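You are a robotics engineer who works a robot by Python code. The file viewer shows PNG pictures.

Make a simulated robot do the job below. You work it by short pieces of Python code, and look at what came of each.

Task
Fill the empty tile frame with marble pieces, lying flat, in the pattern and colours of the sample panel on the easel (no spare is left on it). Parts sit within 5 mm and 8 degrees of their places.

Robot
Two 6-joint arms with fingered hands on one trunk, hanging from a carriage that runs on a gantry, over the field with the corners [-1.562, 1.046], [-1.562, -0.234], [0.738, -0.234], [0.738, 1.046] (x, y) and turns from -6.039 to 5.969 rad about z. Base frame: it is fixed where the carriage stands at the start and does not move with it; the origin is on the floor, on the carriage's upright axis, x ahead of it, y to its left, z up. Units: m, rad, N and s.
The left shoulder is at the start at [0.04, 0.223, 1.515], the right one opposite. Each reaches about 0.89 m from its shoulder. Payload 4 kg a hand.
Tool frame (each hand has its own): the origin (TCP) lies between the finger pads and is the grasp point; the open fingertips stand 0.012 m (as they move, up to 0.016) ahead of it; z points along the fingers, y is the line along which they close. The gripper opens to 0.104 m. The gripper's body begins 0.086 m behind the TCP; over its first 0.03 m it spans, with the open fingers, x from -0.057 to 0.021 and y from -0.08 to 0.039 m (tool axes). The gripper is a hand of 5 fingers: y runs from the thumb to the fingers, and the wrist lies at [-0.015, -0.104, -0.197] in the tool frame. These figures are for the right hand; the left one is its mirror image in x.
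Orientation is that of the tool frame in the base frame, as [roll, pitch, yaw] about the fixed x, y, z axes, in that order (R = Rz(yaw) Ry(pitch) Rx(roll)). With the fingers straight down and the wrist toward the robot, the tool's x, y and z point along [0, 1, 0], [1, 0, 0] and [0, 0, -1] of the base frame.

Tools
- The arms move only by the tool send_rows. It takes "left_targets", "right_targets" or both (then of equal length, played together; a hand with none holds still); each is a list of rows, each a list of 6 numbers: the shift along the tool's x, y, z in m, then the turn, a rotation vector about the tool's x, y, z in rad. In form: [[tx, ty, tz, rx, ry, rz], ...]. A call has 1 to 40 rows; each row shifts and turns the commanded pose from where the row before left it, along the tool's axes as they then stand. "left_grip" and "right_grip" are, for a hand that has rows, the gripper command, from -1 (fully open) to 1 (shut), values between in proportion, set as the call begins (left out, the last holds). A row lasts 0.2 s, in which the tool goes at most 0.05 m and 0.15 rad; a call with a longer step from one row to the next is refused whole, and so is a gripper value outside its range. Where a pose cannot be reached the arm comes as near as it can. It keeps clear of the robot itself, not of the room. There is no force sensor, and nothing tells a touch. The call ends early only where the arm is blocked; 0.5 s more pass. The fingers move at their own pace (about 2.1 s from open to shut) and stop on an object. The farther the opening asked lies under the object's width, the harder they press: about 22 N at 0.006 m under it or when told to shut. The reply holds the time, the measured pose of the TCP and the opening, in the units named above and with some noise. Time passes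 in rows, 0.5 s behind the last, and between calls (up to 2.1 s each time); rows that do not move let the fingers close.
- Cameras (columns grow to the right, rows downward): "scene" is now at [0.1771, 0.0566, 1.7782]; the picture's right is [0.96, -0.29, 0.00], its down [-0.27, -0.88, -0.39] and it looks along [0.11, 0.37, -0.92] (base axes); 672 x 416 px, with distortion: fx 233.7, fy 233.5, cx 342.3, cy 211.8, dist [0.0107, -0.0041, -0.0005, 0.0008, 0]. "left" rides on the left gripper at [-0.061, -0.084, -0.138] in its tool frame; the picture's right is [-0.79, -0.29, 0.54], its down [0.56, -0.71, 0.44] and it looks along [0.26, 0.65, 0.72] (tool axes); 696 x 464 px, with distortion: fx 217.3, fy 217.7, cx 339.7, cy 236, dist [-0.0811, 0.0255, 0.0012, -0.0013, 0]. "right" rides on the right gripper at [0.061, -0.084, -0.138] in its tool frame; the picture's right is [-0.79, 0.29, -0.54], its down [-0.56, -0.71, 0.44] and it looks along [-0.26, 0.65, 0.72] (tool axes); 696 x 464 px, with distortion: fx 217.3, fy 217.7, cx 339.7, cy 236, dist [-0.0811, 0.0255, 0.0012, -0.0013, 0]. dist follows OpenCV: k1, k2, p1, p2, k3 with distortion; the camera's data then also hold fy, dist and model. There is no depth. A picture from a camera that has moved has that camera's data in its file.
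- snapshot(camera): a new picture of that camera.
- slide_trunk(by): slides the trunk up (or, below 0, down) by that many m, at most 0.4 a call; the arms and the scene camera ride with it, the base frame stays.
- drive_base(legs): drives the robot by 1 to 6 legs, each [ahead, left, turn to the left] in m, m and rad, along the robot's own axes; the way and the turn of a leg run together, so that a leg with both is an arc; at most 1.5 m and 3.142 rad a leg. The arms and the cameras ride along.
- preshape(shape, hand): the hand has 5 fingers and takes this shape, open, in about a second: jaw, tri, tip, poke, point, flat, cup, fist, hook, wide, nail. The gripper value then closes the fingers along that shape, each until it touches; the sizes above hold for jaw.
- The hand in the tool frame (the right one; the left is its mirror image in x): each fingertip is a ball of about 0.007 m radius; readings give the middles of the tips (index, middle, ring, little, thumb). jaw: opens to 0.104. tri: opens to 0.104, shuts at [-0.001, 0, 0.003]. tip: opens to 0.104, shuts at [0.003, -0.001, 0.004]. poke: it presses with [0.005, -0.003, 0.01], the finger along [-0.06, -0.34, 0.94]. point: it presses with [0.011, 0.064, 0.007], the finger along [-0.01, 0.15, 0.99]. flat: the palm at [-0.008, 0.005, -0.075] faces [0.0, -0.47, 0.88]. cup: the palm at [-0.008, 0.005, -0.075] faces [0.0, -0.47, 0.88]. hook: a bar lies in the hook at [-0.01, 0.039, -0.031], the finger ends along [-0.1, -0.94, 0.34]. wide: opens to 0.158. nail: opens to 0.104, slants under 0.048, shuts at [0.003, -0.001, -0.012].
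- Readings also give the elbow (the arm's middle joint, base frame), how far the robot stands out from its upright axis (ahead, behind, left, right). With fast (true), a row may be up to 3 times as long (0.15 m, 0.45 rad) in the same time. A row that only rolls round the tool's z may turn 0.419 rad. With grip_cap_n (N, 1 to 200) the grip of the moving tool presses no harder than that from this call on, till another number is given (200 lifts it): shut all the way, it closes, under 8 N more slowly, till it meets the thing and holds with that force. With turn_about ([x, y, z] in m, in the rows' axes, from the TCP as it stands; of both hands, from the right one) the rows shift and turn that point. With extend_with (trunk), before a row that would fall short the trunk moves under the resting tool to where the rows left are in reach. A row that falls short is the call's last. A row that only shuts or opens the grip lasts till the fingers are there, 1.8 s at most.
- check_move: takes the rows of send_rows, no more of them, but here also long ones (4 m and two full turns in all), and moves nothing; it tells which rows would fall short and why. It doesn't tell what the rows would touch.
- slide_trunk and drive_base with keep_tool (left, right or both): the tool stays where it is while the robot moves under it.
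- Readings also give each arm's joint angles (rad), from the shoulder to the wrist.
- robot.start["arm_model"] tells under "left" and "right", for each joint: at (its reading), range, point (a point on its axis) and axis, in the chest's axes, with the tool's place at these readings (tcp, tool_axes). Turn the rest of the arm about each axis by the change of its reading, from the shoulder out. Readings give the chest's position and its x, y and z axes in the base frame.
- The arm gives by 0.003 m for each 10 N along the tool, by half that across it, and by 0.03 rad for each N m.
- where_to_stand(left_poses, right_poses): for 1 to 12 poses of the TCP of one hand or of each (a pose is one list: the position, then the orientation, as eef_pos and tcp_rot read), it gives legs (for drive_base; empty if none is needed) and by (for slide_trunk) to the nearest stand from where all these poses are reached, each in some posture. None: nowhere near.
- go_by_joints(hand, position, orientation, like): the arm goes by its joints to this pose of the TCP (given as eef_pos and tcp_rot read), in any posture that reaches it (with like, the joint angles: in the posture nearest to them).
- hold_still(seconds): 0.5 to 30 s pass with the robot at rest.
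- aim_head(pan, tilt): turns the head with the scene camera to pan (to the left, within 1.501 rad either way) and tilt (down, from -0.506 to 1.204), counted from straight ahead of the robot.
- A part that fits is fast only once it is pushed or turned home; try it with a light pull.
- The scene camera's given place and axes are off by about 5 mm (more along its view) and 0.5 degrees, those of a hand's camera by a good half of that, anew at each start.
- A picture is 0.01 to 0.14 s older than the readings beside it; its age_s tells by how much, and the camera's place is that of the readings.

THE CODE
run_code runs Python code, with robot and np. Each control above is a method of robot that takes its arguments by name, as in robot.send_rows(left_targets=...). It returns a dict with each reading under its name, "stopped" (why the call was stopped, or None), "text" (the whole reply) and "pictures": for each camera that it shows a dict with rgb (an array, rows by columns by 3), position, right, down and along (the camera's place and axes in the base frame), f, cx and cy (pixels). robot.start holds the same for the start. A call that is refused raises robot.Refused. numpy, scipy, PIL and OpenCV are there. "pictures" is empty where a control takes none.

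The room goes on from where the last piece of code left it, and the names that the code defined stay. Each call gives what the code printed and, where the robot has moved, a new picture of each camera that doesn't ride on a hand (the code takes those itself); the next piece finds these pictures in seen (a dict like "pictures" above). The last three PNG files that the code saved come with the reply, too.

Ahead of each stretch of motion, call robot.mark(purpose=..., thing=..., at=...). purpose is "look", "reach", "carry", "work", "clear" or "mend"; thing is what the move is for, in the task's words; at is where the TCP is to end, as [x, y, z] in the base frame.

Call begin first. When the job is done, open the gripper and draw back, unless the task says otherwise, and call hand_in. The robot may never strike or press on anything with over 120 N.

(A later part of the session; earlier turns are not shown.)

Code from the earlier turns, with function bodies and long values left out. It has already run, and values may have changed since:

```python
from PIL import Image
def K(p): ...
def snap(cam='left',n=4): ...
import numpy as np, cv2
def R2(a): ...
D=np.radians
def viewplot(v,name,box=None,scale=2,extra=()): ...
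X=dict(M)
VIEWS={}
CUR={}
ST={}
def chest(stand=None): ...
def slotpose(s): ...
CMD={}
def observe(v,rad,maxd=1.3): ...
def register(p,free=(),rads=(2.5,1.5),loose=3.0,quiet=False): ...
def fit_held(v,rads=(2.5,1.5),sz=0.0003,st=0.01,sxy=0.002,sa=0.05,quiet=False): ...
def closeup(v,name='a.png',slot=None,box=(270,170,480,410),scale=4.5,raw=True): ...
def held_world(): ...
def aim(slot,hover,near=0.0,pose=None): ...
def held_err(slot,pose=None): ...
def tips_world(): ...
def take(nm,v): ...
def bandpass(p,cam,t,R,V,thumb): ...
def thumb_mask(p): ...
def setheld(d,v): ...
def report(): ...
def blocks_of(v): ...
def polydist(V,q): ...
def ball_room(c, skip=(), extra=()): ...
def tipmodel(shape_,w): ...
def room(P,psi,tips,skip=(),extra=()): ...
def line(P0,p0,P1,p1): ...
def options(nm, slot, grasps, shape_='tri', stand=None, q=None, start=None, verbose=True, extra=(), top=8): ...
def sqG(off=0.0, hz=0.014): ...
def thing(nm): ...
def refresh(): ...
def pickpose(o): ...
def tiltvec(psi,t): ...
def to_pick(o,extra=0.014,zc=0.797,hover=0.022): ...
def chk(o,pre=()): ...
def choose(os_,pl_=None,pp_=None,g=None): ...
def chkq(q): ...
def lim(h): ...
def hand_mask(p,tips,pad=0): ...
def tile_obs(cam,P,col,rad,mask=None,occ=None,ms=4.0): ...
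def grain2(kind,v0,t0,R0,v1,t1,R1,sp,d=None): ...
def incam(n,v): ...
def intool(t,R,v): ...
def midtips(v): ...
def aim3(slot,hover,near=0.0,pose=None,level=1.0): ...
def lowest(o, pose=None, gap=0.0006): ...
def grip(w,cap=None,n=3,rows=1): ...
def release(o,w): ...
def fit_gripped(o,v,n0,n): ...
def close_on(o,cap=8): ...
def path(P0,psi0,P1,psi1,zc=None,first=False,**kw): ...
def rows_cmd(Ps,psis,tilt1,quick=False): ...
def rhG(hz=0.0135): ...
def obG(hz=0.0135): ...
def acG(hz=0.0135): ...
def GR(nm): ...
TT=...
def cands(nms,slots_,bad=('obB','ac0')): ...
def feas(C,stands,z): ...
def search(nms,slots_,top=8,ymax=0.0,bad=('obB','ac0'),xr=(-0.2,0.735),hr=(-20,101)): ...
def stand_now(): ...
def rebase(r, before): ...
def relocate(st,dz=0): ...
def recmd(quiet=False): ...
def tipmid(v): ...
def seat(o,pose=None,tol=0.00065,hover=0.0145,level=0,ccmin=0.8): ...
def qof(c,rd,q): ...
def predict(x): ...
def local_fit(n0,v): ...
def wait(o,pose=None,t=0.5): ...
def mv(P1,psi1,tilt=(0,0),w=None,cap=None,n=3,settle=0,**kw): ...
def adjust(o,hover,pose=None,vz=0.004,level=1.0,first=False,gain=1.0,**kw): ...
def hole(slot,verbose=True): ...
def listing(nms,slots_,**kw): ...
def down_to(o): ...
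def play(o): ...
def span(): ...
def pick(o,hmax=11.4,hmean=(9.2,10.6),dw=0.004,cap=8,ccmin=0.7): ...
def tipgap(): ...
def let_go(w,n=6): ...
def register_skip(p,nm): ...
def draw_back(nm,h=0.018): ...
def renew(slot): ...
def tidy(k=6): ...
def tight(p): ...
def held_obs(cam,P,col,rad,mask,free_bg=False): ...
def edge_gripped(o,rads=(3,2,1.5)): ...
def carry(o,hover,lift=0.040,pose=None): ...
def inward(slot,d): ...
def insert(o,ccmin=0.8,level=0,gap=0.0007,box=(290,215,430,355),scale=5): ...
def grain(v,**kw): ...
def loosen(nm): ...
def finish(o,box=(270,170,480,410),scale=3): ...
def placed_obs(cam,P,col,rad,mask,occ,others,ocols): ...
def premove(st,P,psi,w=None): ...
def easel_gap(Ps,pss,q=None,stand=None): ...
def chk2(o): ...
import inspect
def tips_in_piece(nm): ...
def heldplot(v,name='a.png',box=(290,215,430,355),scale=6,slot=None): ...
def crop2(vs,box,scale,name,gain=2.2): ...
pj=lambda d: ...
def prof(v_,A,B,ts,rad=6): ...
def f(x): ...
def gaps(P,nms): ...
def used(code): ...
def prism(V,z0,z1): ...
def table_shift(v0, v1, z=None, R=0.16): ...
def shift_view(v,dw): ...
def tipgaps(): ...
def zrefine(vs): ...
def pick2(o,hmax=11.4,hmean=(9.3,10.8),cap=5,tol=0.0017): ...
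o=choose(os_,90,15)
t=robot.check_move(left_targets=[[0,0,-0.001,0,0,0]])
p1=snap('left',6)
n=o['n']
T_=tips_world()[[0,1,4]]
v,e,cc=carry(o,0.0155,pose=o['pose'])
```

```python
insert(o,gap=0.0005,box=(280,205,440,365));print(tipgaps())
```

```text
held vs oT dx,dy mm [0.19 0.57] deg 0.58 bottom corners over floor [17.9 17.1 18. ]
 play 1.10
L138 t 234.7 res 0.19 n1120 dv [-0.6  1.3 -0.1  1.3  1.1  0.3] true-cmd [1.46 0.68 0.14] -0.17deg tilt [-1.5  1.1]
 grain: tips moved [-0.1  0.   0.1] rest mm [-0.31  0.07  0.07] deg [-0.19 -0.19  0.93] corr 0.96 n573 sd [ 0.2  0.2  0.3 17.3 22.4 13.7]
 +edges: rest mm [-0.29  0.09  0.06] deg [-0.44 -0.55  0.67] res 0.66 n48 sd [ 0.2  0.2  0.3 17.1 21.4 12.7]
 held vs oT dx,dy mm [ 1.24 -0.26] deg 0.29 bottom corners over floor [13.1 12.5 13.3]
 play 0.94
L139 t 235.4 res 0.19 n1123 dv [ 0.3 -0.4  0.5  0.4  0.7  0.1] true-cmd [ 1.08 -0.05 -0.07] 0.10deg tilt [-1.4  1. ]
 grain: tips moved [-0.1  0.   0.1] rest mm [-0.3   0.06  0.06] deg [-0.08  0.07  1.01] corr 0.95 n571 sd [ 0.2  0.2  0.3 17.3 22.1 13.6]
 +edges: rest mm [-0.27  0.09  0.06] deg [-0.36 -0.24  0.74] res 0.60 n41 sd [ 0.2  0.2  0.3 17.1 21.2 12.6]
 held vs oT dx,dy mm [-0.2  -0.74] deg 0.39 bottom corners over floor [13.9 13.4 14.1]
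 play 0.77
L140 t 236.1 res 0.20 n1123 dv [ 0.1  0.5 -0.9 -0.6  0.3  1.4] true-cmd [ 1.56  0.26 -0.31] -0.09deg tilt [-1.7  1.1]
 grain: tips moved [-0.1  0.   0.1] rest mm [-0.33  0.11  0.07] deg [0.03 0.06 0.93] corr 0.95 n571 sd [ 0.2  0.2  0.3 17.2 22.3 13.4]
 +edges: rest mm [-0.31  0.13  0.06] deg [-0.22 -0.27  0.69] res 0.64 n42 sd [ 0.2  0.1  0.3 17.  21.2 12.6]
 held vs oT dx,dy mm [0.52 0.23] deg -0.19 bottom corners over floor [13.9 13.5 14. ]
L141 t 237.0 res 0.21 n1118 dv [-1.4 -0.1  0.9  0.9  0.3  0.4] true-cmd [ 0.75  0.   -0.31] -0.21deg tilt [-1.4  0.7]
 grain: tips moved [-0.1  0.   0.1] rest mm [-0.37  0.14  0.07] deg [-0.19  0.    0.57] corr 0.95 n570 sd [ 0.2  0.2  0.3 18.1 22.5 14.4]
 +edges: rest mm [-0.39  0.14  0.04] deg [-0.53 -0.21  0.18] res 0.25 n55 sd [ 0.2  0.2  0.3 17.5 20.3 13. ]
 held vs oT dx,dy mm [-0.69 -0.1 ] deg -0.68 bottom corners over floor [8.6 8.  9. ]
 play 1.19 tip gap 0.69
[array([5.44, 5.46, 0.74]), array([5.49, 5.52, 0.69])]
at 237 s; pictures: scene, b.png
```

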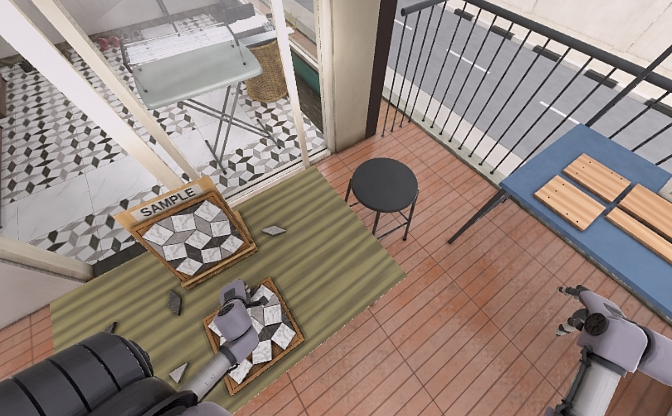

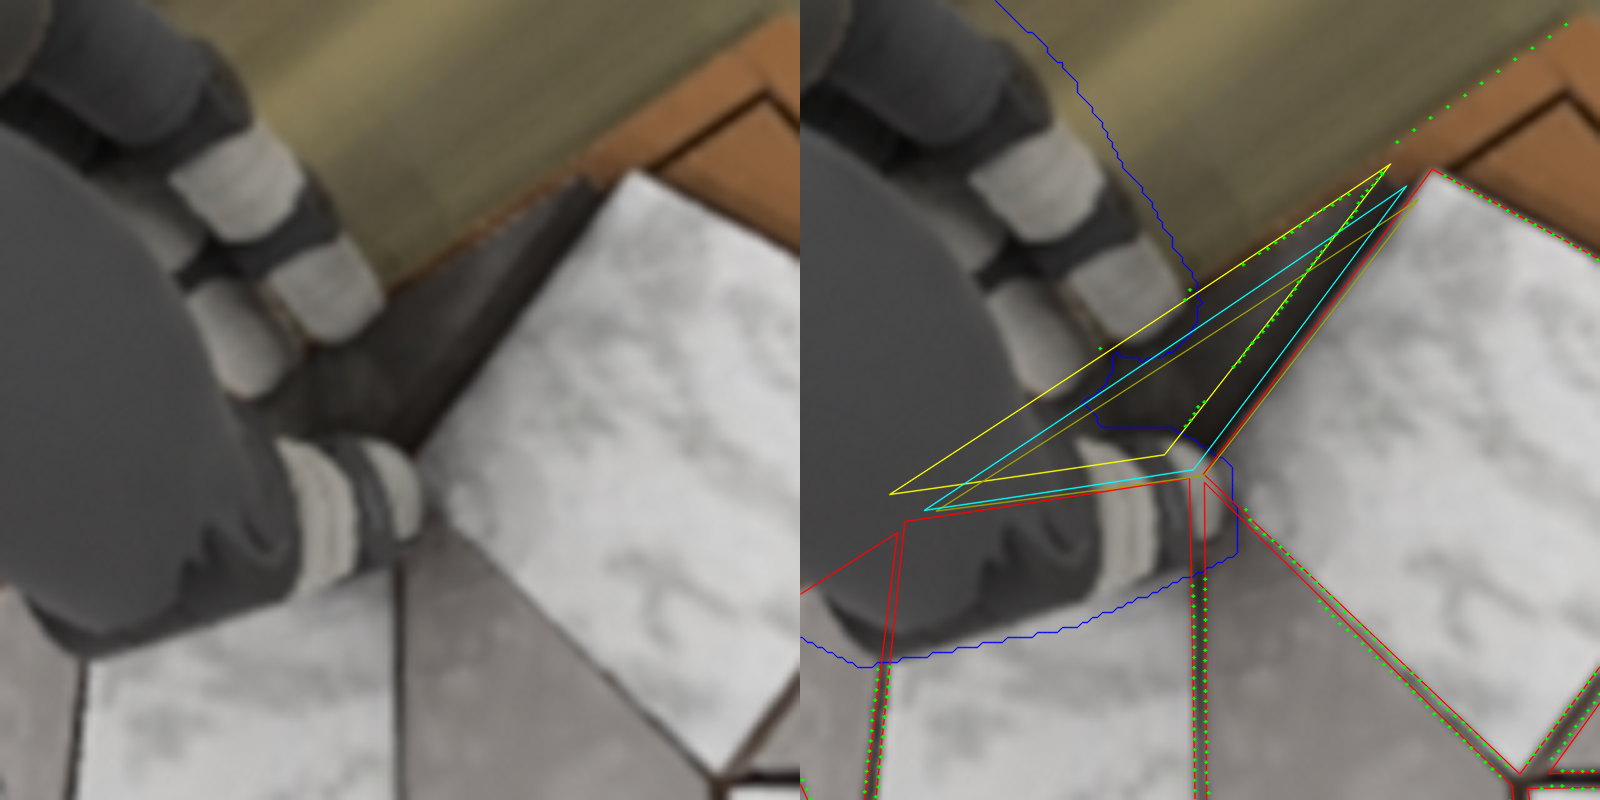

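```python
release(o,0.0255);closeup(ST['v'],'b.png',slot=o['slot'],box=(280,205,440,365),scale=5)
```

```text
L142 t 238.6 res 0.21 n1166 dv [-1.5 -0.   0.8  1.1  0.2  0.1] true-cmd [ 0.77  0.13 -0.31] -0.23deg tilt [-1.6  1.2]
 moved on release mm [0.12 0.62] deg 1.35 corr 0.79 n579
 free fit: height mm -0.53 (1.77) tilt deg [ 4.4 -1.4] [2.2 4. ] corr 0.78
at 239 s; pictures: scene, b.png
```

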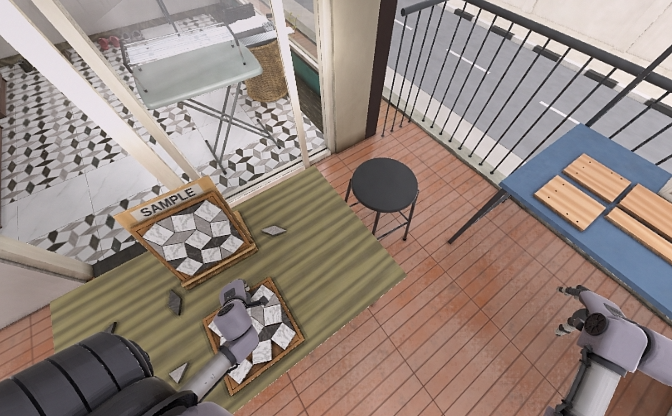

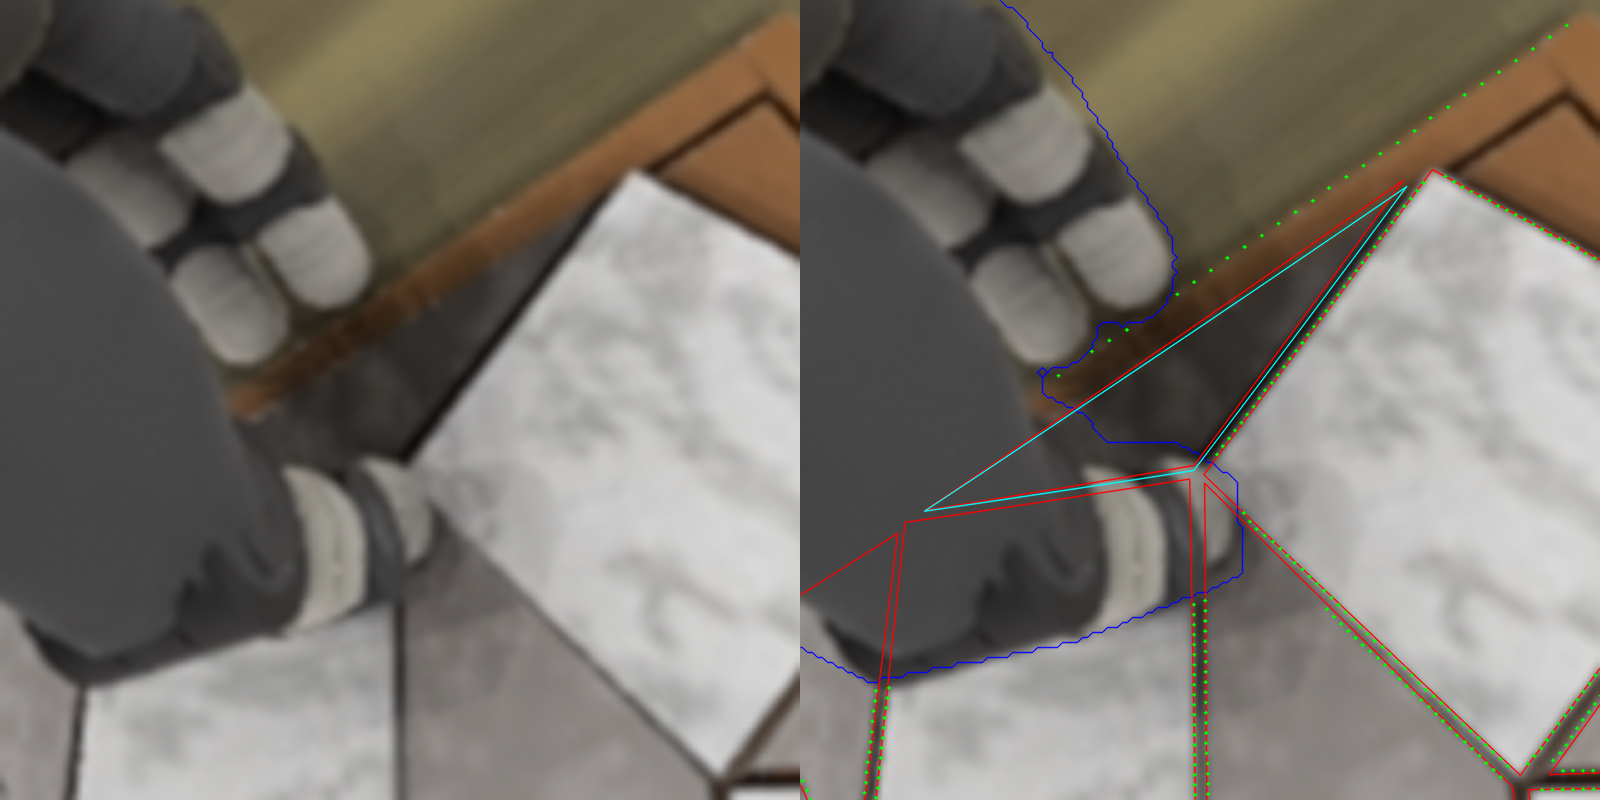

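```python
loosen(o['nm']);finish(o,box=(270,190,450,380),scale=4.4)
recmd()
REM=['rg1','rd1','ag1','ad1','od1','og1'];RS=['UL','LL','aB','aL','oB','oL']
listing(REM+['rg2','rd2'],RS)
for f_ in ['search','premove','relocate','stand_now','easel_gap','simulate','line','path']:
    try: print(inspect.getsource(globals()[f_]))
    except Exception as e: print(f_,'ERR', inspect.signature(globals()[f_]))
```

```text
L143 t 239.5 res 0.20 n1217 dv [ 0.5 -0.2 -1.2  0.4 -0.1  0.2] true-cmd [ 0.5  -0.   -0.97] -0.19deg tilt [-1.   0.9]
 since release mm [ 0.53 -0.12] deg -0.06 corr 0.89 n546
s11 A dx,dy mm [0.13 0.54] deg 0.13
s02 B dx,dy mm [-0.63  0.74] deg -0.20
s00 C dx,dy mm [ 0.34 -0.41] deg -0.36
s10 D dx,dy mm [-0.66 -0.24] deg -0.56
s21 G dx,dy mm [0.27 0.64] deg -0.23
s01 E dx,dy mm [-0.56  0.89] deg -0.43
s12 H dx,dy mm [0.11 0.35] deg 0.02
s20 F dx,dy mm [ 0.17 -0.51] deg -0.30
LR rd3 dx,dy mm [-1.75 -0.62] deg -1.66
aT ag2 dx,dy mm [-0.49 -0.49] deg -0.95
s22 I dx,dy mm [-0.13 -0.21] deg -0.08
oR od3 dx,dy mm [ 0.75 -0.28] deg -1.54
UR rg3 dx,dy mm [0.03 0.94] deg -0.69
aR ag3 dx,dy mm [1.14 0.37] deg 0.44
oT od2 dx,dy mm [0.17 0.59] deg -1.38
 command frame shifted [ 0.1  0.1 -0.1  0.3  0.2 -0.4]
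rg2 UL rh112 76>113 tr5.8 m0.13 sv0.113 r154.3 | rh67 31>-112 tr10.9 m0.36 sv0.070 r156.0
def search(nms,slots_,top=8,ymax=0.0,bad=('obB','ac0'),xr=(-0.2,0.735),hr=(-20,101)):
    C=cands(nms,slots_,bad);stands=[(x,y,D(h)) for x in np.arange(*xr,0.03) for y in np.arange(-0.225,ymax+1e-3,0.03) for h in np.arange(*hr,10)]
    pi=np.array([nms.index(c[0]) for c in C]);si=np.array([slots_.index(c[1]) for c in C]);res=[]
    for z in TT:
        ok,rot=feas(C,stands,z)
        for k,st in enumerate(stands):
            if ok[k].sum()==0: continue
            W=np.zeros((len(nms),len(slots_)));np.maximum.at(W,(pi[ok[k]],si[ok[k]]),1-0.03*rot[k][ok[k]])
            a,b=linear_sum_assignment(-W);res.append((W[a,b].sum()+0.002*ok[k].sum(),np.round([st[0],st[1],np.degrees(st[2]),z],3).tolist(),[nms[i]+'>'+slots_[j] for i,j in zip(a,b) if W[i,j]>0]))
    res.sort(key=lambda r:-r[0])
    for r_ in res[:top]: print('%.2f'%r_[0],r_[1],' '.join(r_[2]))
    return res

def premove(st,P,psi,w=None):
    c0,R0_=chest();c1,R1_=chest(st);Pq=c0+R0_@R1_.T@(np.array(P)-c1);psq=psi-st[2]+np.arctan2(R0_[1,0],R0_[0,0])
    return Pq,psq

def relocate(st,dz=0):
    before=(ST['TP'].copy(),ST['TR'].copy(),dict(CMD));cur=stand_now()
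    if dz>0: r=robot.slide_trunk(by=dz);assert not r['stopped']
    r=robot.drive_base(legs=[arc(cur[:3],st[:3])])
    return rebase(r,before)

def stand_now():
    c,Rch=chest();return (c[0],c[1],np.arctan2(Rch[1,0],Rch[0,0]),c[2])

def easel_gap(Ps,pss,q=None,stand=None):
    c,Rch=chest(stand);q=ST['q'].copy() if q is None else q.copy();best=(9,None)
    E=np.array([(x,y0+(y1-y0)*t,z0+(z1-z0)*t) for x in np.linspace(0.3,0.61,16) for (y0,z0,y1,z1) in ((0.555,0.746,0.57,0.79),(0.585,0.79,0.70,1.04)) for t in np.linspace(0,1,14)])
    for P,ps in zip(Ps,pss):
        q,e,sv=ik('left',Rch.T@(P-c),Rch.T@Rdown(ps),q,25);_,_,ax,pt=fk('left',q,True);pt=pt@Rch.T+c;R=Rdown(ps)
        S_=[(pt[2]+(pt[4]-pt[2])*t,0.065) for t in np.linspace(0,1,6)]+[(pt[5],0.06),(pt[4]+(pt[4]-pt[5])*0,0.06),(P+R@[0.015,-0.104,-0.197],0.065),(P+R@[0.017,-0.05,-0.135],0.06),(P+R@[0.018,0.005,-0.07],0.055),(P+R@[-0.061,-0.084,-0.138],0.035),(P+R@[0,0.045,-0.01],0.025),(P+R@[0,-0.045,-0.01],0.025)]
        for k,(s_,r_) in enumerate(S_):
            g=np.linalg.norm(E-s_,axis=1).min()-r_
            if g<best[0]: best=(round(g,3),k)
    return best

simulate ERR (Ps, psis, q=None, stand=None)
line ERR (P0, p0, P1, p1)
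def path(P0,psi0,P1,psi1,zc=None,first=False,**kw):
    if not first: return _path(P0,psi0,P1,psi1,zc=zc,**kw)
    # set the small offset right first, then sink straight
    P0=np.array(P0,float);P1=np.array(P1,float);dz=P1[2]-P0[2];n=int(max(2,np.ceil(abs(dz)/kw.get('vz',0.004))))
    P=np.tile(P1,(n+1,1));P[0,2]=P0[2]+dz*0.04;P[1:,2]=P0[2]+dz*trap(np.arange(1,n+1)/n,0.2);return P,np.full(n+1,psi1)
at 240 s; pictures: scene, a.png
```

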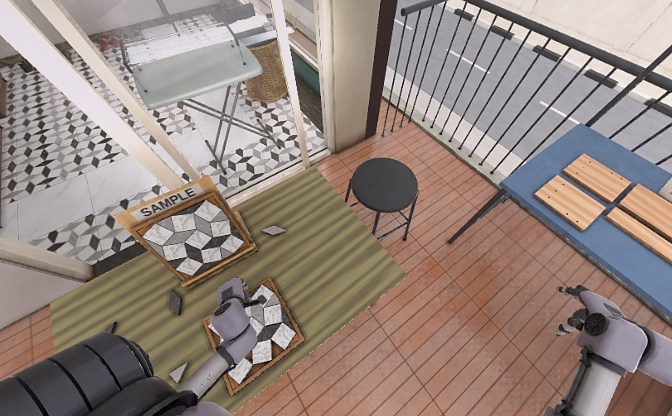

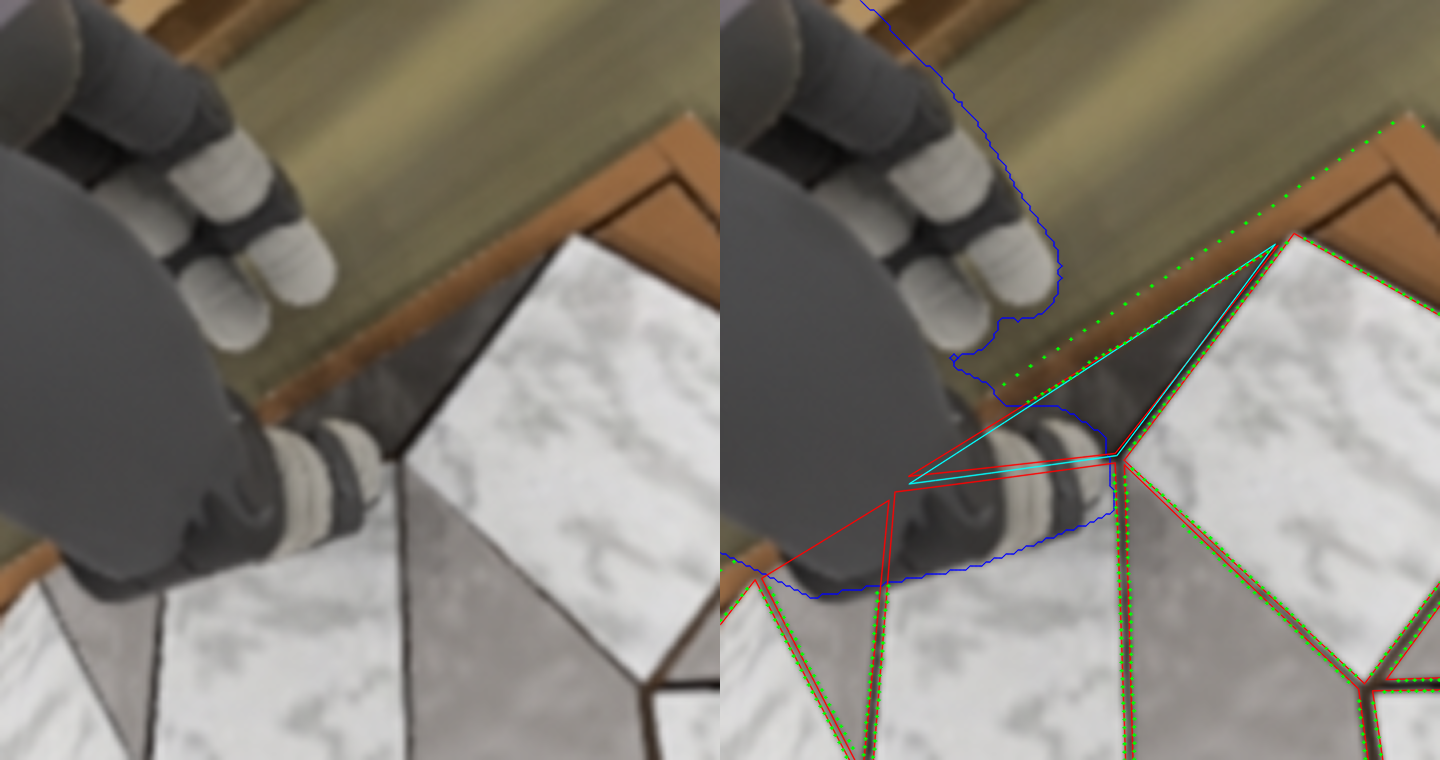

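```python
print(list(TT))
res=search(REM,RS,top=14,xr=(-0.3,0.4),ymax=0.14,hr=(-50,101),bad=('ac0',))
for nm in REM+['rg2','rd2']:
    n=CUR[nm];print(nm,np.round([X[n+'x'],X[n+'y']],3),np.round(np.degrees(X[n+'a'])))
for s in RS: hole(s);print(np.round(slotpose(s)[:2],3),np.round(np.degrees(slotpose(s)[2])))
```

```text
[1.347, 1.372, 1.322]
4.95 [-0.12, -0.105, -10.0, 1.372] rg1>UL rd1>LL ag1>aB ad1>aL od1>oB
4.95 [-0.12, -0.075, -10.0, 1.372] rg1>UL rd1>LL ag1>aB ad1>aL od1>oB
4.95 [-0.03, -0.135, 10.0, 1.347] rg1>UL rd1>LL ag1>aB ad1>aL od1>oB
4.95 [-0.09, -0.105, 0.0, 1.347] rg1>UL rd1>LL ag1>aB ad1>aL od1>oB
4.95 [-0.09, -0.105, 0.0, 1.372] rg1>UL rd1>LL ag1>aB ad1>aL od1>oB
4.95 [-0.06, -0.075, 0.0, 1.372] rg1>UL rd1>LL ag1>aB ad1>aL od1>oB
4.95 [-0.06, -0.015, 0.0, 1.372] rg1>UL rd1>LL ag1>aB ad1>aL od1>oB
4.94 [-0.09, -0.015, 0.0, 1.372] rg1>UL rd1>LL ag1>aB ad1>aL od1>oB
4.94 [-0.09, 0.015, 0.0, 1.372] rg1>UL rd1>LL ag1>aB ad1>aL od1>oB
4.88 [-0.03, -0.075, 10.0, 1.347] rg1>UL rd1>LL ag1>aB od1>oB og1>oL
4.88 [-0.03, -0.105, 10.0, 1.372] rg1>UL rd1>LL ag1>aB od1>oB og1>oL
4.88 [-0.03, -0.075, 10.0, 1.372] rg1>UL rd1>LL ag1>aB od1>oB og1>oL
4.88 [-0.0, -0.075, 10.0, 1.372] rg1>UL rd1>LL ag1>aB od1>oB og1>oL
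4.88 [-0.06, -0.075, 10.0, 1.347] rg1>UL rd1>LL ag1>aB od1>oB og1>oL
rg1 [0.196 0.217] -10.0
rd1 [0.075 0.244] 86.0
ag1 [0.213 0.334] 20.0
ad1 [0.052 0.587] 40.0
od1 [-0.015  0.508] 84.0
og1 [-0.073  0.345] 161.0
rg2 [0.683 0.607] -36.0
rd2 [0.264 0.556] 88.0
UL ['H', 'B', 'E', 'A'] offset mm [-0.32  0.64] deg -0.27 play 1.63 mm
[0.414 0.351] 0.0
LL ['E', 'C', 'D', 'A'] offset mm [-0.24  1.24] deg -0.12 play 1.69 mm
[0.414 0.273] 90.0
aB ['D', 'rim', 'F'] offset mm [-0.32 -0.07] deg -0.35 play 2.00 mm
[0.492 0.214] 90.0
aL ['E', 'rim', 'C'] offset mm [0.16 0.07] deg -0.33 play 2.27 mm
[0.355 0.273] 0.0
oB ['C', 'rim', 'D'] offset mm [ 0.09 -0.62] deg -0.10 play 1.62 mm
[0.415 0.203] 90.0
oL ['B', 'rim', 'E'] offset mm [-0.65  0.7 ] deg -0.07 play 1.61 mm
[0.344 0.351] 0.0
at 240 s; pictures: none, as the robot has not moved
```

```python
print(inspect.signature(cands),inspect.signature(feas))
C=cands(REM,RS,('ac0',));print(len(C),C[0])
stands=[(x,y,D(h)) for x in np.arange(-0.2,0.2,0.015) for y in np.arange(-0.225,0.1,0.015) for h in np.arange(-20,41,4)]
ok,rot=feas(C,stands,1.372);pi_=np.array([REM.index(c[0]) for c in C])
cnt=np.array([[ok[k][pi_==i].sum() for i in range(6)] for k in range(len(stands))]);full=np.where((cnt>0).all(1))[0];print(len(full))
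for k in full[:30]: print(np.round([stands[k][0],stands[k][1],np.degrees(stands[k][2])],3),cnt[k])
for j,c in enumerate(C):
    if c[0] in('og1','od1','ad1') and ok[:,j].any():
        S_=np.array(stands)[ok[:,j]];print(c[0],c[1],[x_ if isinstance(x_,str) else np.round(x_,2) for x_ in c[2:]],ok[:,j].sum(),np.round(S_.mean(0),2))
```

```text
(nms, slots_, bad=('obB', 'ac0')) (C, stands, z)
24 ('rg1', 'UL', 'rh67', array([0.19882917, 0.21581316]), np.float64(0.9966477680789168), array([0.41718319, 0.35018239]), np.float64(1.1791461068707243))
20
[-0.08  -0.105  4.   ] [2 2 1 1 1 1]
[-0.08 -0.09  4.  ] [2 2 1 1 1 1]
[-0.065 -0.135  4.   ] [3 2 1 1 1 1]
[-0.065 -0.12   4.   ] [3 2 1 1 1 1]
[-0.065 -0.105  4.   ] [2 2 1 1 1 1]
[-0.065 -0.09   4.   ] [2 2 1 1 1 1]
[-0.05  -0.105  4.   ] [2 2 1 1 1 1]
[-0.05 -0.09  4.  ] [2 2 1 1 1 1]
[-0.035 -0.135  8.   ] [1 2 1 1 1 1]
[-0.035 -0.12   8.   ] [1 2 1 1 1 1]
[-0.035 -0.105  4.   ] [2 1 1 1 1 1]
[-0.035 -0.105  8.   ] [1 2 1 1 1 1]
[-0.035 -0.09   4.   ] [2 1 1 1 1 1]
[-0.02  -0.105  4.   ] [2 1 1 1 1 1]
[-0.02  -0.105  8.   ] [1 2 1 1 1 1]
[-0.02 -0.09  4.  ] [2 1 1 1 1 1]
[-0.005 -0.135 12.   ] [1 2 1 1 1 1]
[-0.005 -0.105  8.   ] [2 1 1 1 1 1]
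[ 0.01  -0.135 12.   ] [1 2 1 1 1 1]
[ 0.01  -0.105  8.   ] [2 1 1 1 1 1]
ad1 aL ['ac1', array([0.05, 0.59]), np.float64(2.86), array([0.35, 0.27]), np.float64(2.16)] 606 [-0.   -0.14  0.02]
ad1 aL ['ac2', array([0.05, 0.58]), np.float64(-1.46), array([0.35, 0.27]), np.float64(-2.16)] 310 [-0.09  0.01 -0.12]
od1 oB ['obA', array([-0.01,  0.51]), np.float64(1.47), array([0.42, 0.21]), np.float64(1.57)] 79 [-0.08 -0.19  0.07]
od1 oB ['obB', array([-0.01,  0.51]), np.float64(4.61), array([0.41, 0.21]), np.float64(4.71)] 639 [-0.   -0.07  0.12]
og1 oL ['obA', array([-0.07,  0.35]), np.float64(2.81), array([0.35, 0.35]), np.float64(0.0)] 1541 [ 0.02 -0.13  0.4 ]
at 240 s; pictures: none, as the robot has not moved
```

```python
def after(st):
    c0,R0_=chest();c1,R1_=chest(st);P=c1+R1_@R0_.T@(CMD['P']-c0);return P,CMD['psi']+st[2]-stand_now()[2]
for st in [(-0.065,-0.105,D(4),1.3673),(-0.05,-0.098,D(4),1.3673),(-0.035,-0.115,D(7),1.3673),(-0.065,-0.12,D(4),1.3673),(-0.03,-0.1,D(6),1.3673)]:
    s0=after(st);print(st[:2],np.degrees(st[2]),np.round(s0[0],3),np.degrees(s0[1]).round())
    listing(REM,RS,stand=st,q=ST['q'],start=s0)
print(ST['rd']['right_eef_pos'],ST['rd']['right_elbow'],ST['rd']['stands out'])
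Image.fromarray(robot.start['pictures']['scene']['rgb']).resize((1344,832)).save('a.png')
```

```text
(-0.065, -0.105) 4.0 [0.082 0.308 0.795] 70.0
rg1 UL rh-67 -78>113 tr16.1 m0.22 sv0.053 r50.7 | rh-112 -123>68 tr18.3 m0.06 sv0.075 r53.6
rd1 LL rh-67 19>23 tr4.6 m0.20 sv0.058 r208.3 | rh-112 -26>-22 tr7.6 m0.17 sv0.063 r28.8
ag1 aB ac2 -104>-34 tr13.6 m0.30 sv0.062 r55.1
ad1 aL ac1 164>124 tr8.5 m0.11 sv0.068 r63.0
(-0.05, -0.098) 4.0 [0.097 0.315 0.795] 70.0
rg1 UL rh-67 -78>113 tr16.0 m0.21 sv0.072 r50.7 | rh-112 -123>68 tr18.3 m0.07 sv0.074 r53.6
rd1 LL rh-67 19>23 tr4.6 m0.17 sv0.049 r208.3 | rh-112 -26>-22 tr7.5 m0.14 sv0.058 r28.8
ag1 aB ac2 -104>-34 tr13.5 m0.29 sv0.060 r55.1
ad1 aL ac1 164>124 tr8.7 m0.10 sv0.072 r63.0
(-0.035, -0.115) 7.0 [0.09  0.305 0.795] 73.0
rg1 UL rh-67 -78>113 tr16.3 m0.20 sv0.071 r50.7
rd1 LL rh-67 19>23 tr4.9 m0.17 sv0.052 r208.3 | rh-112 -26>-22 tr7.9 m0.14 sv0.057 r28.8
ag1 aB ac2 -104>-34 tr13.6 m0.28 sv0.062 r55.1
ad1 aL ac1 164>124 tr8.4 m0.09 sv0.068 r63.0
og1 oL obA 161>0 tr10.7 m0.07 sv0.086 r370.9
(-0.065, -0.12) 4.0 [0.082 0.293 0.795] 70.0
rg1 UL rh-67 -78>113 tr16.3 m0.25 sv0.048 r50.7 | rh-112 -123>68 tr18.5 m0.07 sv0.075 r53.6
rd1 LL rh-67 19>23 tr4.8 m0.20 sv0.056 r208.3 | rh-112 -26>-22 tr7.8 m0.17 sv0.059 r28.8
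ag1 aB ac2 -104>-34 tr13.8 m0.30 sv0.060 r55.1
ad1 aL ac1 164>124 tr8.5 m0.14 sv0.061 r63.0
(-0.03, -0.1) 6.000000000000001 [0.102 0.318 0.795] 72.0
rg1 UL rh-67 -78>-67 tr9.7 m0.30 sv0.036 r50.7 | rh-67 -78>113 tr16.1 m0.19 sv0.078 r50.7
rd1 LL rh-67 19>23 tr4.8 m0.14 sv0.045 r208.3 | rh-112 -26>-22 tr7.7 m0.12 sv0.055 r28.8
ag1 aB ac2 -104>-34 tr13.5 m0.27 sv0.061 r55.1
ad1 aL ac1 164>124 tr8.6 m0.07 sv0.074 r63.0
og1 oL obA 161>0 tr10.6 m0.06 sv0.087 r370.9
[1.1988, -0.1754, 0.9724] [0.8028, -0.2719, 1.0877] [0.668, 0.242, 0.461, 0.487]
at 240 s; pictures: a.png
```

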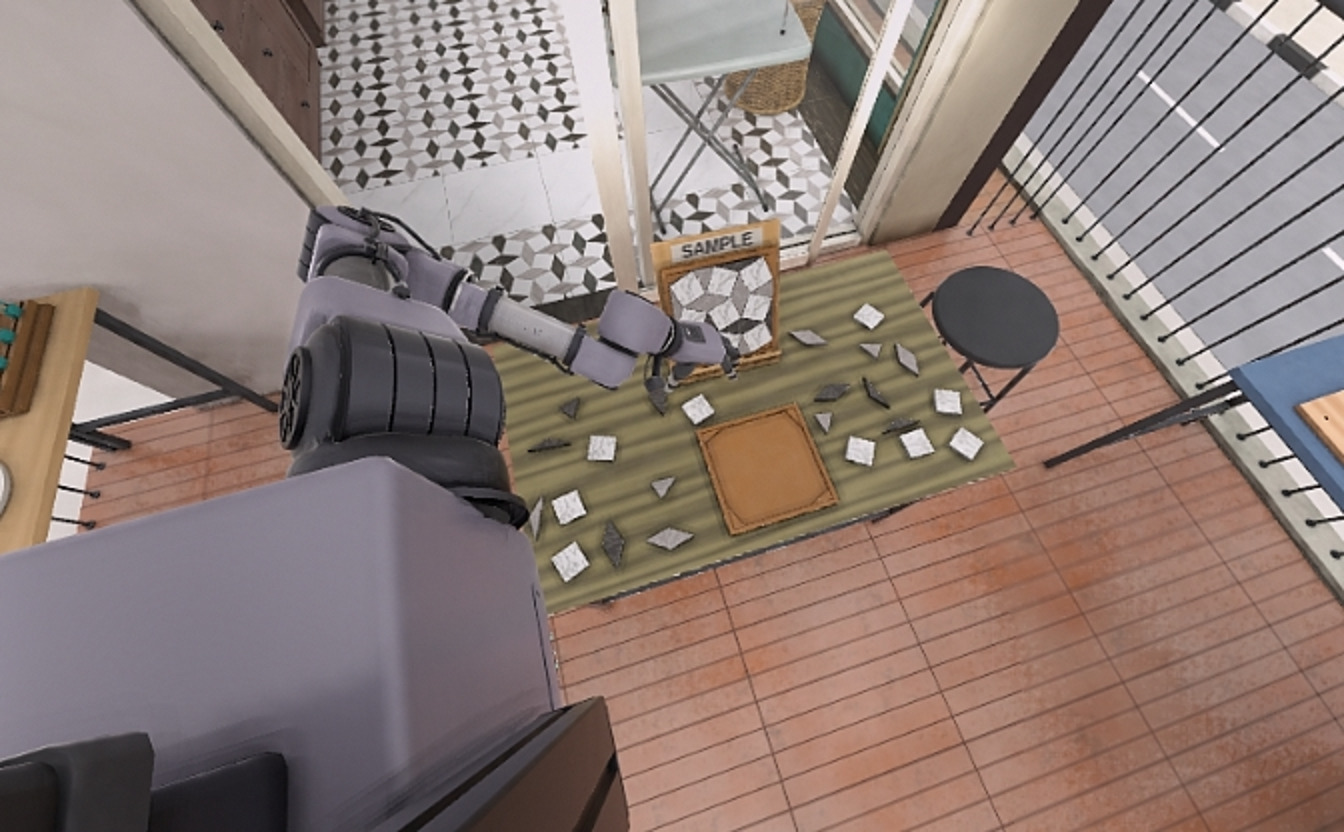

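```python
os_=options('rg2','UL',rhG(0.0137),top=4)
o=os_[0];print(chk2(o))
st=(-0.035,-0.115,D(7),1.3673);s0=after(st)
for nm,s in (('od1','oB'),('og1','oL'),('ag1','aB'),('ad1','aL'),('rg1','UL')):
    for P_,ps in ((s0[0],s0[1]),(np.array([0.49,0.214,0.795]),D(-34))):
        print(nm,np.degrees(ps));options(nm,s,GR(nm),stand=st,q=ST['q'],start=(P_,ps),top=4)
```

```text
0 rg2 UL rh112 pick 76 place 113 travel 5.8 margin 0.13 sv 0.113 step 0.15 ['154.3', 'rim', '0'] ['-7.0', 'B', '9.7']
1 rg2 UL rh67 pick 31 place 68 travel 9.0 margin 0.02 sv 0.054 step 0.35 ['156.0', 'rim', '0'] ['-7.0', 'H', '9.7']
2 rg2 UL rh112 pick 76 place -67 travel 10.6 margin 0.08 sv 0.034 step 0.35 ['154.3', 'rim', '0'] ['-7.0', 'A', '9.7']
3 rg2 UL rh67 pick 31 place -112 travel 10.9 margin 0.36 sv 0.070 step 0.35 ['156.0', 'rim', '0'] ['-7.0', 'E', '9.7']
easel gap (np.float64(-0.019), 10)
8 every row is in reach
False
od1 72.942065059609
od1 oB none
od1 -34.0
0 od1 oB obB pick -96 place -90 travel 15.9 margin 0.30 sv 0.040 step 2.53 ['57.2', 'ad1', '0'] ['-3.6', 'rim', '6.9']
og1 72.942065059609
0 og1 oL obA pick 161 place 0 travel 10.7 margin 0.07 sv 0.086 step 0.29 ['370.9', 'rim', '0'] ['-7.0', 'E', '9.9']
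og1 -34.0
0 og1 oL obA pick 161 place 0 travel 21.0 margin 0.07 sv 0.085 step 2.21 ['370.9', 'rim', '0'] ['-7.0', 'E', '9.9']
ag1 72.942065059609
0 ag1 aB ac2 pick -104 place -34 travel 13.6 margin 0.28 sv 0.062 step 0.35 ['55.1', 'rg1', '0'] ['-7.0', 'F', '9.9']
ag1 -34.0
0 ag1 aB ac2 pick -104 place -34 travel 12.3 margin 0.28 sv 0.092 step 2.61 ['55.1', 'rg1', '0'] ['-7.0', 'F', '9.9']
ad1 72.942065059609
0 ad1 aL ac1 pick 164 place 124 travel 8.4 margin 0.09 sv 0.068 step 0.23 ['63.0', 'od1', '0'] ['-7.0', 'E', '9.3']
ad1 -34.0
0 ad1 aL ac1 pick 164 place 124 travel 16.4 margin 0.09 sv 0.068 step 2.22 ['63.0', 'od1', '0'] ['-7.0', 'E', '9.3']
rg1 72.942065059609
0 rg1 UL rh67 pick 57 place 68 travel 3.5 margin 0.00 sv 0.097 step 0.17 ['51.4', 'ag1', '0'] ['-7.0', 'H', '9.9']
1 rg1 UL rh-67 pick -78 place 113 travel 16.3 margin 0.20 sv 0.071 step 0.29 ['50.7', 'ag1', '0'] ['-7.0', 'B', '9.9']
2 rg1 UL rh-112 pick -123 place 68 travel 18.5 margin 0.03 sv 0.074 step 0.30 ['53.6', 'ag1', '0'] ['-7.0', 'H', '9.9']
rg1 -34.0
0 rg1 UL rh67 pick 57 place 68 travel 11.6 margin 0.00 sv 0.097 step 2.19 ['51.4', 'ag1', '0'] ['-7.0', 'H', '9.9']
1 rg1 UL rh-67 pick -78 place 113 travel 16.9 margin 0.20 sv 0.071 step 2.54 ['50.7', 'ag1', '0'] ['-7.0', 'B', '9.9']
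2 rg1 UL rh-112 pick -123 place 68 travel 17.5 margin 0.03 sv 0.107 step 2.62 ['53.6', 'ag1', '0'] ['-7.0', 'H', '9.9']
at 240 s; pictures: scene
```

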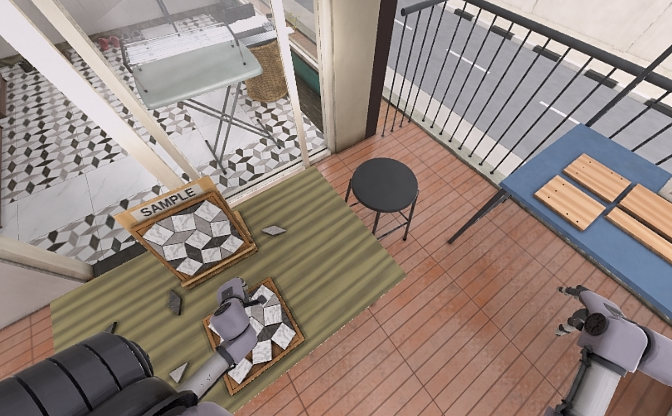

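```python
import time
SEQ=[('rg1','UL','rh67',68),('ad1','aL','ac1',124),('og1','oL','obA',0),('rd1','LL','rh-67',23),('ag1','aB','ac2',-34),('od1','oB','obB',-90)]
def chain(st,SEQ=SEQ):
    P,ps=after(st);q=ST['q'].copy();out=[];ms=[]
    for nm,s,g,pl in SEQ:
        os_=[q_ for q_ in options(nm,s,[G for G in GR(nm) if G[0]==g],stand=st,q=q,start=(P,ps),verbose=False) if abs(np.degrees(q_['pl'])-pl)<6]
        if not os_: out.append(nm+' none');ms.append(-1);continue
        q_=os_[0];out.append('%s m%.2f sv%.3f s%.2f'%(nm,q_['margin'],q_['sv'],q_['step']));ms.append(min(q_['margin'],(q_['sv']-0.03)*5));P,ps,q=np.r_[q_['Pl'][:2],0.797],q_['pl'],q_['q']
    print(np.round([st[0],st[1],np.degrees(st[2]),st[3]],3),'%.3f'%min(ms),' | '.join(out));return min(ms)
t0_=time.time()
for st in [(-0.065,-0.135,4),(-0.05,-0.135,6),(-0.065,-0.15,4),(-0.05,-0.15,7),(-0.035,-0.135,8),(-0.035,-0.15,9),(-0.065,-0.135,6),(-0.08,-0.135,4),(-0.05,-0.12,6),(-0.02,-0.15,11)]:
    chain((st[0],st[1],D(st[2]),1.3673))
print(time.time()-t0_)
```

```text
[-0.065 -0.135  4.     1.367] -0.102 rg1 m0.10 sv0.099 s0.18 | ad1 m0.17 sv0.052 s0.19 | og1 m0.00 sv0.082 s0.32 | rd1 m0.19 sv0.053 s0.24 | ag1 m0.32 sv0.073 s0.24 | od1 m0.20 sv0.010 s0.27
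[-0.05  -0.135  6.     1.367] -0.080 rg1 m0.08 sv0.101 s0.18 | ad1 m0.14 sv0.055 s0.18 | og1 m0.03 sv0.082 s0.31 | rd1 m0.19 sv0.053 s0.23 | ag1 m0.29 sv0.079 s0.24 | od1 m0.22 sv0.014 s0.25
[-0.065 -0.15   4.     1.367] -1.000 rg1 m0.15 sv0.096 s0.19 | ad1 m0.20 sv0.037 s0.20 | og1 none | rd1 m0.18 sv0.049 s0.32 | ag1 m0.31 sv0.067 s0.24 | od1 none
[-0.05  -0.15   7.     1.367] -1.000 rg1 m0.11 sv0.097 s0.19 | ad1 m0.15 sv0.039 s0.19 | og1 m0.05 sv0.081 s0.31 | rd1 m0.20 sv0.056 s0.24 | ag1 m0.26 sv0.071 s0.24 | od1 none
[-0.035 -0.135  8.     1.367] -0.071 rg1 m0.06 sv0.099 s0.17 | ad1 m0.11 sv0.057 s0.18 | og1 m0.07 sv0.083 s0.30 | rd1 m0.18 sv0.054 s0.23 | ag1 m0.27 sv0.084 s0.24 | od1 m0.22 sv0.016 s0.24
[-0.035 -0.15   9.     1.367] -1.000 rg1 m0.09 sv0.099 s0.18 | ad1 m0.13 sv0.042 s0.19 | og1 m0.08 sv0.082 s0.30 | rd1 m0.19 sv0.057 s0.24 | ag1 m0.24 sv0.077 s0.24 | od1 none
[-0.065 -0.135  6.     1.367] -0.108 rg1 m0.07 sv0.094 s0.19 | ad1 m0.14 sv0.051 s0.19 | og1 m0.05 sv0.082 s0.31 | rd1 m0.23 sv0.064 s0.24 | ag1 m0.27 sv0.067 s0.25 | od1 m0.20 sv0.008 s0.28
[-0.08  -0.135  4.     1.367] -1.000 rg1 m0.10 sv0.091 s0.20 | ad1 m0.17 sv0.045 s0.19 | og1 m0.02 sv0.081 s0.32 | rd1 m0.23 sv0.063 s0.25 | ag1 m0.29 sv0.055 s0.25 | od1 none
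[-0.05  -0.12   6.     1.367] 0.025 rg1 m0.02 sv0.100 s0.17 | ad1 m0.11 sv0.063 s0.18 | og1 m0.05 sv0.083 s0.30 | rd1 m0.19 sv0.056 s0.23 | ag1 m0.29 sv0.083 s0.25 | od1 m0.31 sv0.035 s0.25
[-0.02  -0.15  11.     1.367] -1.000 rg1 m0.08 sv0.098 s0.18 | ad1 m0.10 sv0.044 s0.19 | og1 m0.12 sv0.083 s0.30 | rd1 m0.19 sv0.059 s0.24 | ag1 m0.22 sv0.082 s0.24 | od1 none
6.15071702003479
at 240 s; pictures: none, as the robot has not moved
```

```python
import io,contextlib
_after=after
def after(st):
    P,ps=_after(st);P[2]=0.797;return P,ps
R_=[]
t0_=time.time()
for z in (1.3673,1.347,1.327):
    for x_,h in ((-0.05,6),(-0.035,7),(-0.035,8),(-0.02,8),(-0.02,10),(0,10),(0,12),(0.02,13)):
        for y_ in (-0.14,-0.128,-0.116):
            b_=io.StringIO()
            with contextlib.redirect_stdout(b_): s_=chain((x_,y_,D(h),z))
            R_.append((s_,b_.getvalue()))
R_.sort(key=lambda r:-r[0]);print(''.join(r[1] for r in R_[:14]),time.time()-t0_)
print(ST['rd']['trunk travel left (down, up)'])
```

```text
[-0.035 -0.128  8.     1.347] 0.011 rg1 m0.02 sv0.103 s0.21 | ad1 m0.10 sv0.067 s0.17 | og1 m0.01 sv0.070 s0.29 | rd1 m0.14 sv0.062 s0.22 | ag1 m0.26 sv0.093 s0.22 | od1 m0.25 sv0.041 s0.22
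[-0.05  -0.116  6.     1.367] 0.011 rg1 m0.01 sv0.099 s0.17 | ad1 m0.10 sv0.065 s0.18 | og1 m0.06 sv0.084 s0.30 | rd1 m0.19 sv0.057 s0.22 | ag1 m0.29 sv0.085 s0.25 | od1 m0.31 sv0.039 s0.25
[ 0.02  -0.14  13.     1.347] 0.008 rg1 m0.03 sv0.096 s0.22 | ad1 m0.05 sv0.068 s0.16 | og1 m0.05 sv0.069 s0.28 | rd1 m0.06 sv0.040 s0.26 | ag1 m0.23 sv0.095 s0.22 | od1 m0.19 sv0.032 s0.21
[ 0.    -0.14  12.     1.347] 0.008 rg1 m0.03 sv0.099 s0.22 | ad1 m0.06 sv0.066 s0.17 | og1 m0.05 sv0.070 s0.28 | rd1 m0.11 sv0.055 s0.22 | ag1 m0.22 sv0.094 s0.22 | od1 m0.20 sv0.032 s0.20
[-0.02  -0.14  10.     1.347] 0.006 rg1 m0.04 sv0.102 s0.22 | ad1 m0.09 sv0.064 s0.17 | og1 m0.03 sv0.069 s0.29 | rd1 m0.13 sv0.059 s0.22 | ag1 m0.23 sv0.092 s0.22 | od1 m0.23 sv0.031 s0.21
[ 0.    -0.128 10.     1.347] 0.005 rg1 m0.01 sv0.097 s0.21 | ad1 m0.07 sv0.069 s0.17 | og1 m0.01 sv0.070 s0.29 | rd1 m0.07 sv0.045 s0.23 | ag1 m0.27 sv0.095 s0.22 | od1 m0.22 sv0.041 s0.19
[-0.035 -0.116  7.     1.367] 0.002 rg1 m0.00 sv0.097 s0.17 | ad1 m0.09 sv0.068 s0.18 | og1 m0.07 sv0.084 s0.29 | rd1 m0.17 sv0.052 s0.22 | ag1 m0.28 sv0.092 s0.25 | od1 m0.30 sv0.039 s0.23
[ 0.    -0.128 10.     1.367] -0.003 rg1 m0.02 sv0.092 s0.17 | ad1 m0.07 sv0.066 s0.17 | og1 m0.08 sv0.084 s0.29 | rd1 m0.12 sv0.040 s0.24 | ag1 m0.27 sv0.095 s0.24 | od1 m0.26 sv0.029 s0.21
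[ 0.02  -0.128 13.     1.367] -0.005 rg1 m0.00 sv0.088 s0.19 | ad1 m0.03 sv0.068 s0.17 | og1 m0.07 sv0.085 s0.28 | rd1 m0.11 sv0.045 s0.23 | ag1 m0.23 sv0.097 s0.24 | od1 m0.23 sv0.029 s0.21
[-0.02  -0.128  8.     1.367] -0.005 rg1 m0.04 sv0.096 s0.16 | ad1 m0.10 sv0.064 s0.18 | og1 m0.06 sv0.083 s0.30 | rd1 m0.14 sv0.044 s0.22 | ag1 m0.29 sv0.092 s0.24 | od1 m0.28 sv0.029 s0.22
[ 0.    -0.128 12.     1.367] -0.006 rg1 m0.00 sv0.092 s0.19 | ad1 m0.04 sv0.066 s0.17 | og1 m0.08 sv0.085 s0.28 | rd1 m0.15 sv0.056 s0.22 | ag1 m0.23 sv0.094 s0.24 | od1 m0.24 sv0.029 s0.22
[-0.02  -0.128 10.     1.367] -0.007 rg1 m0.01 sv0.095 s0.18 | ad1 m0.07 sv0.063 s0.18 | og1 m0.10 sv0.084 s0.29 | rd1 m0.17 sv0.058 s0.22 | ag1 m0.25 sv0.091 s0.25 | od1 m0.26 sv0.029 s0.23
[-0.035 -0.128  7.     1.367] -0.009 rg1 m0.04 sv0.099 s0.17 | ad1 m0.11 sv0.062 s0.18 | og1 m0.05 sv0.083 s0.30 | rd1 m0.16 sv0.049 s0.22 | ag1 m0.30 sv0.089 s0.24 | od1 m0.29 sv0.028 s0.23
[-0.035 -0.128  8.     1.367] -0.010 rg1 m0.03 sv0.098 s0.17 | ad1 m0.10 sv0.061 s0.18 | og1 m0.08 sv0.083 s0.30 | rd1 m0.18 sv0.056 s0.23 | ag1 m0.27 sv0.086 s0.25 | od1 m0.28 sv0.028 s0.24
 38.99814534187317
[-0.54, 0.26]
at 240 s; pictures: none, as the robot has not moved
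```

```python
st=(-0.035,-0.138,D(8),1.3673);chain(st)
P_,ps=_after(st);print(P_,np.degrees(ps),CMD['P'])
robot.mark(purpose='reach',thing=thing('rg1'),at=P_.tolist())
v=relocate(st);print(v,stand_now(),ST['TP'],ST['rd']['stopped'])
v=ST['v'];viewplot(v,'a.png')
```

```text
[-0.035 -0.138  8.     1.367] -0.130 rg1 m0.07 sv0.099 s0.17 | ad1 m0.12 sv0.055 s0.18 | og1 m0.07 sv0.082 s0.30 | rd1 m0.18 sv0.054 s0.23 | ag1 m0.27 sv0.083 s0.24 | od1 m0.15 sv0.004 s0.24
[0.08275782 0.28404051 0.79525008] 73.942065059609 [0.49032956 0.42010144 0.79524978]
L144 dv [ 0.7  0.4 -1.2  0.1 -1.4  1.9] stand [-0.028 -0.135  0.136  1.366] TCP [0.092  0.2854 0.7948] psi 73.7 None
L144 (np.float64(-0.0283), np.float64(-0.1348), np.float64(0.13571687335001112), np.float64(1.3664)) [0.09201202 0.2854137  0.79475316] None
at 243 s; pictures: scene, a.png
```

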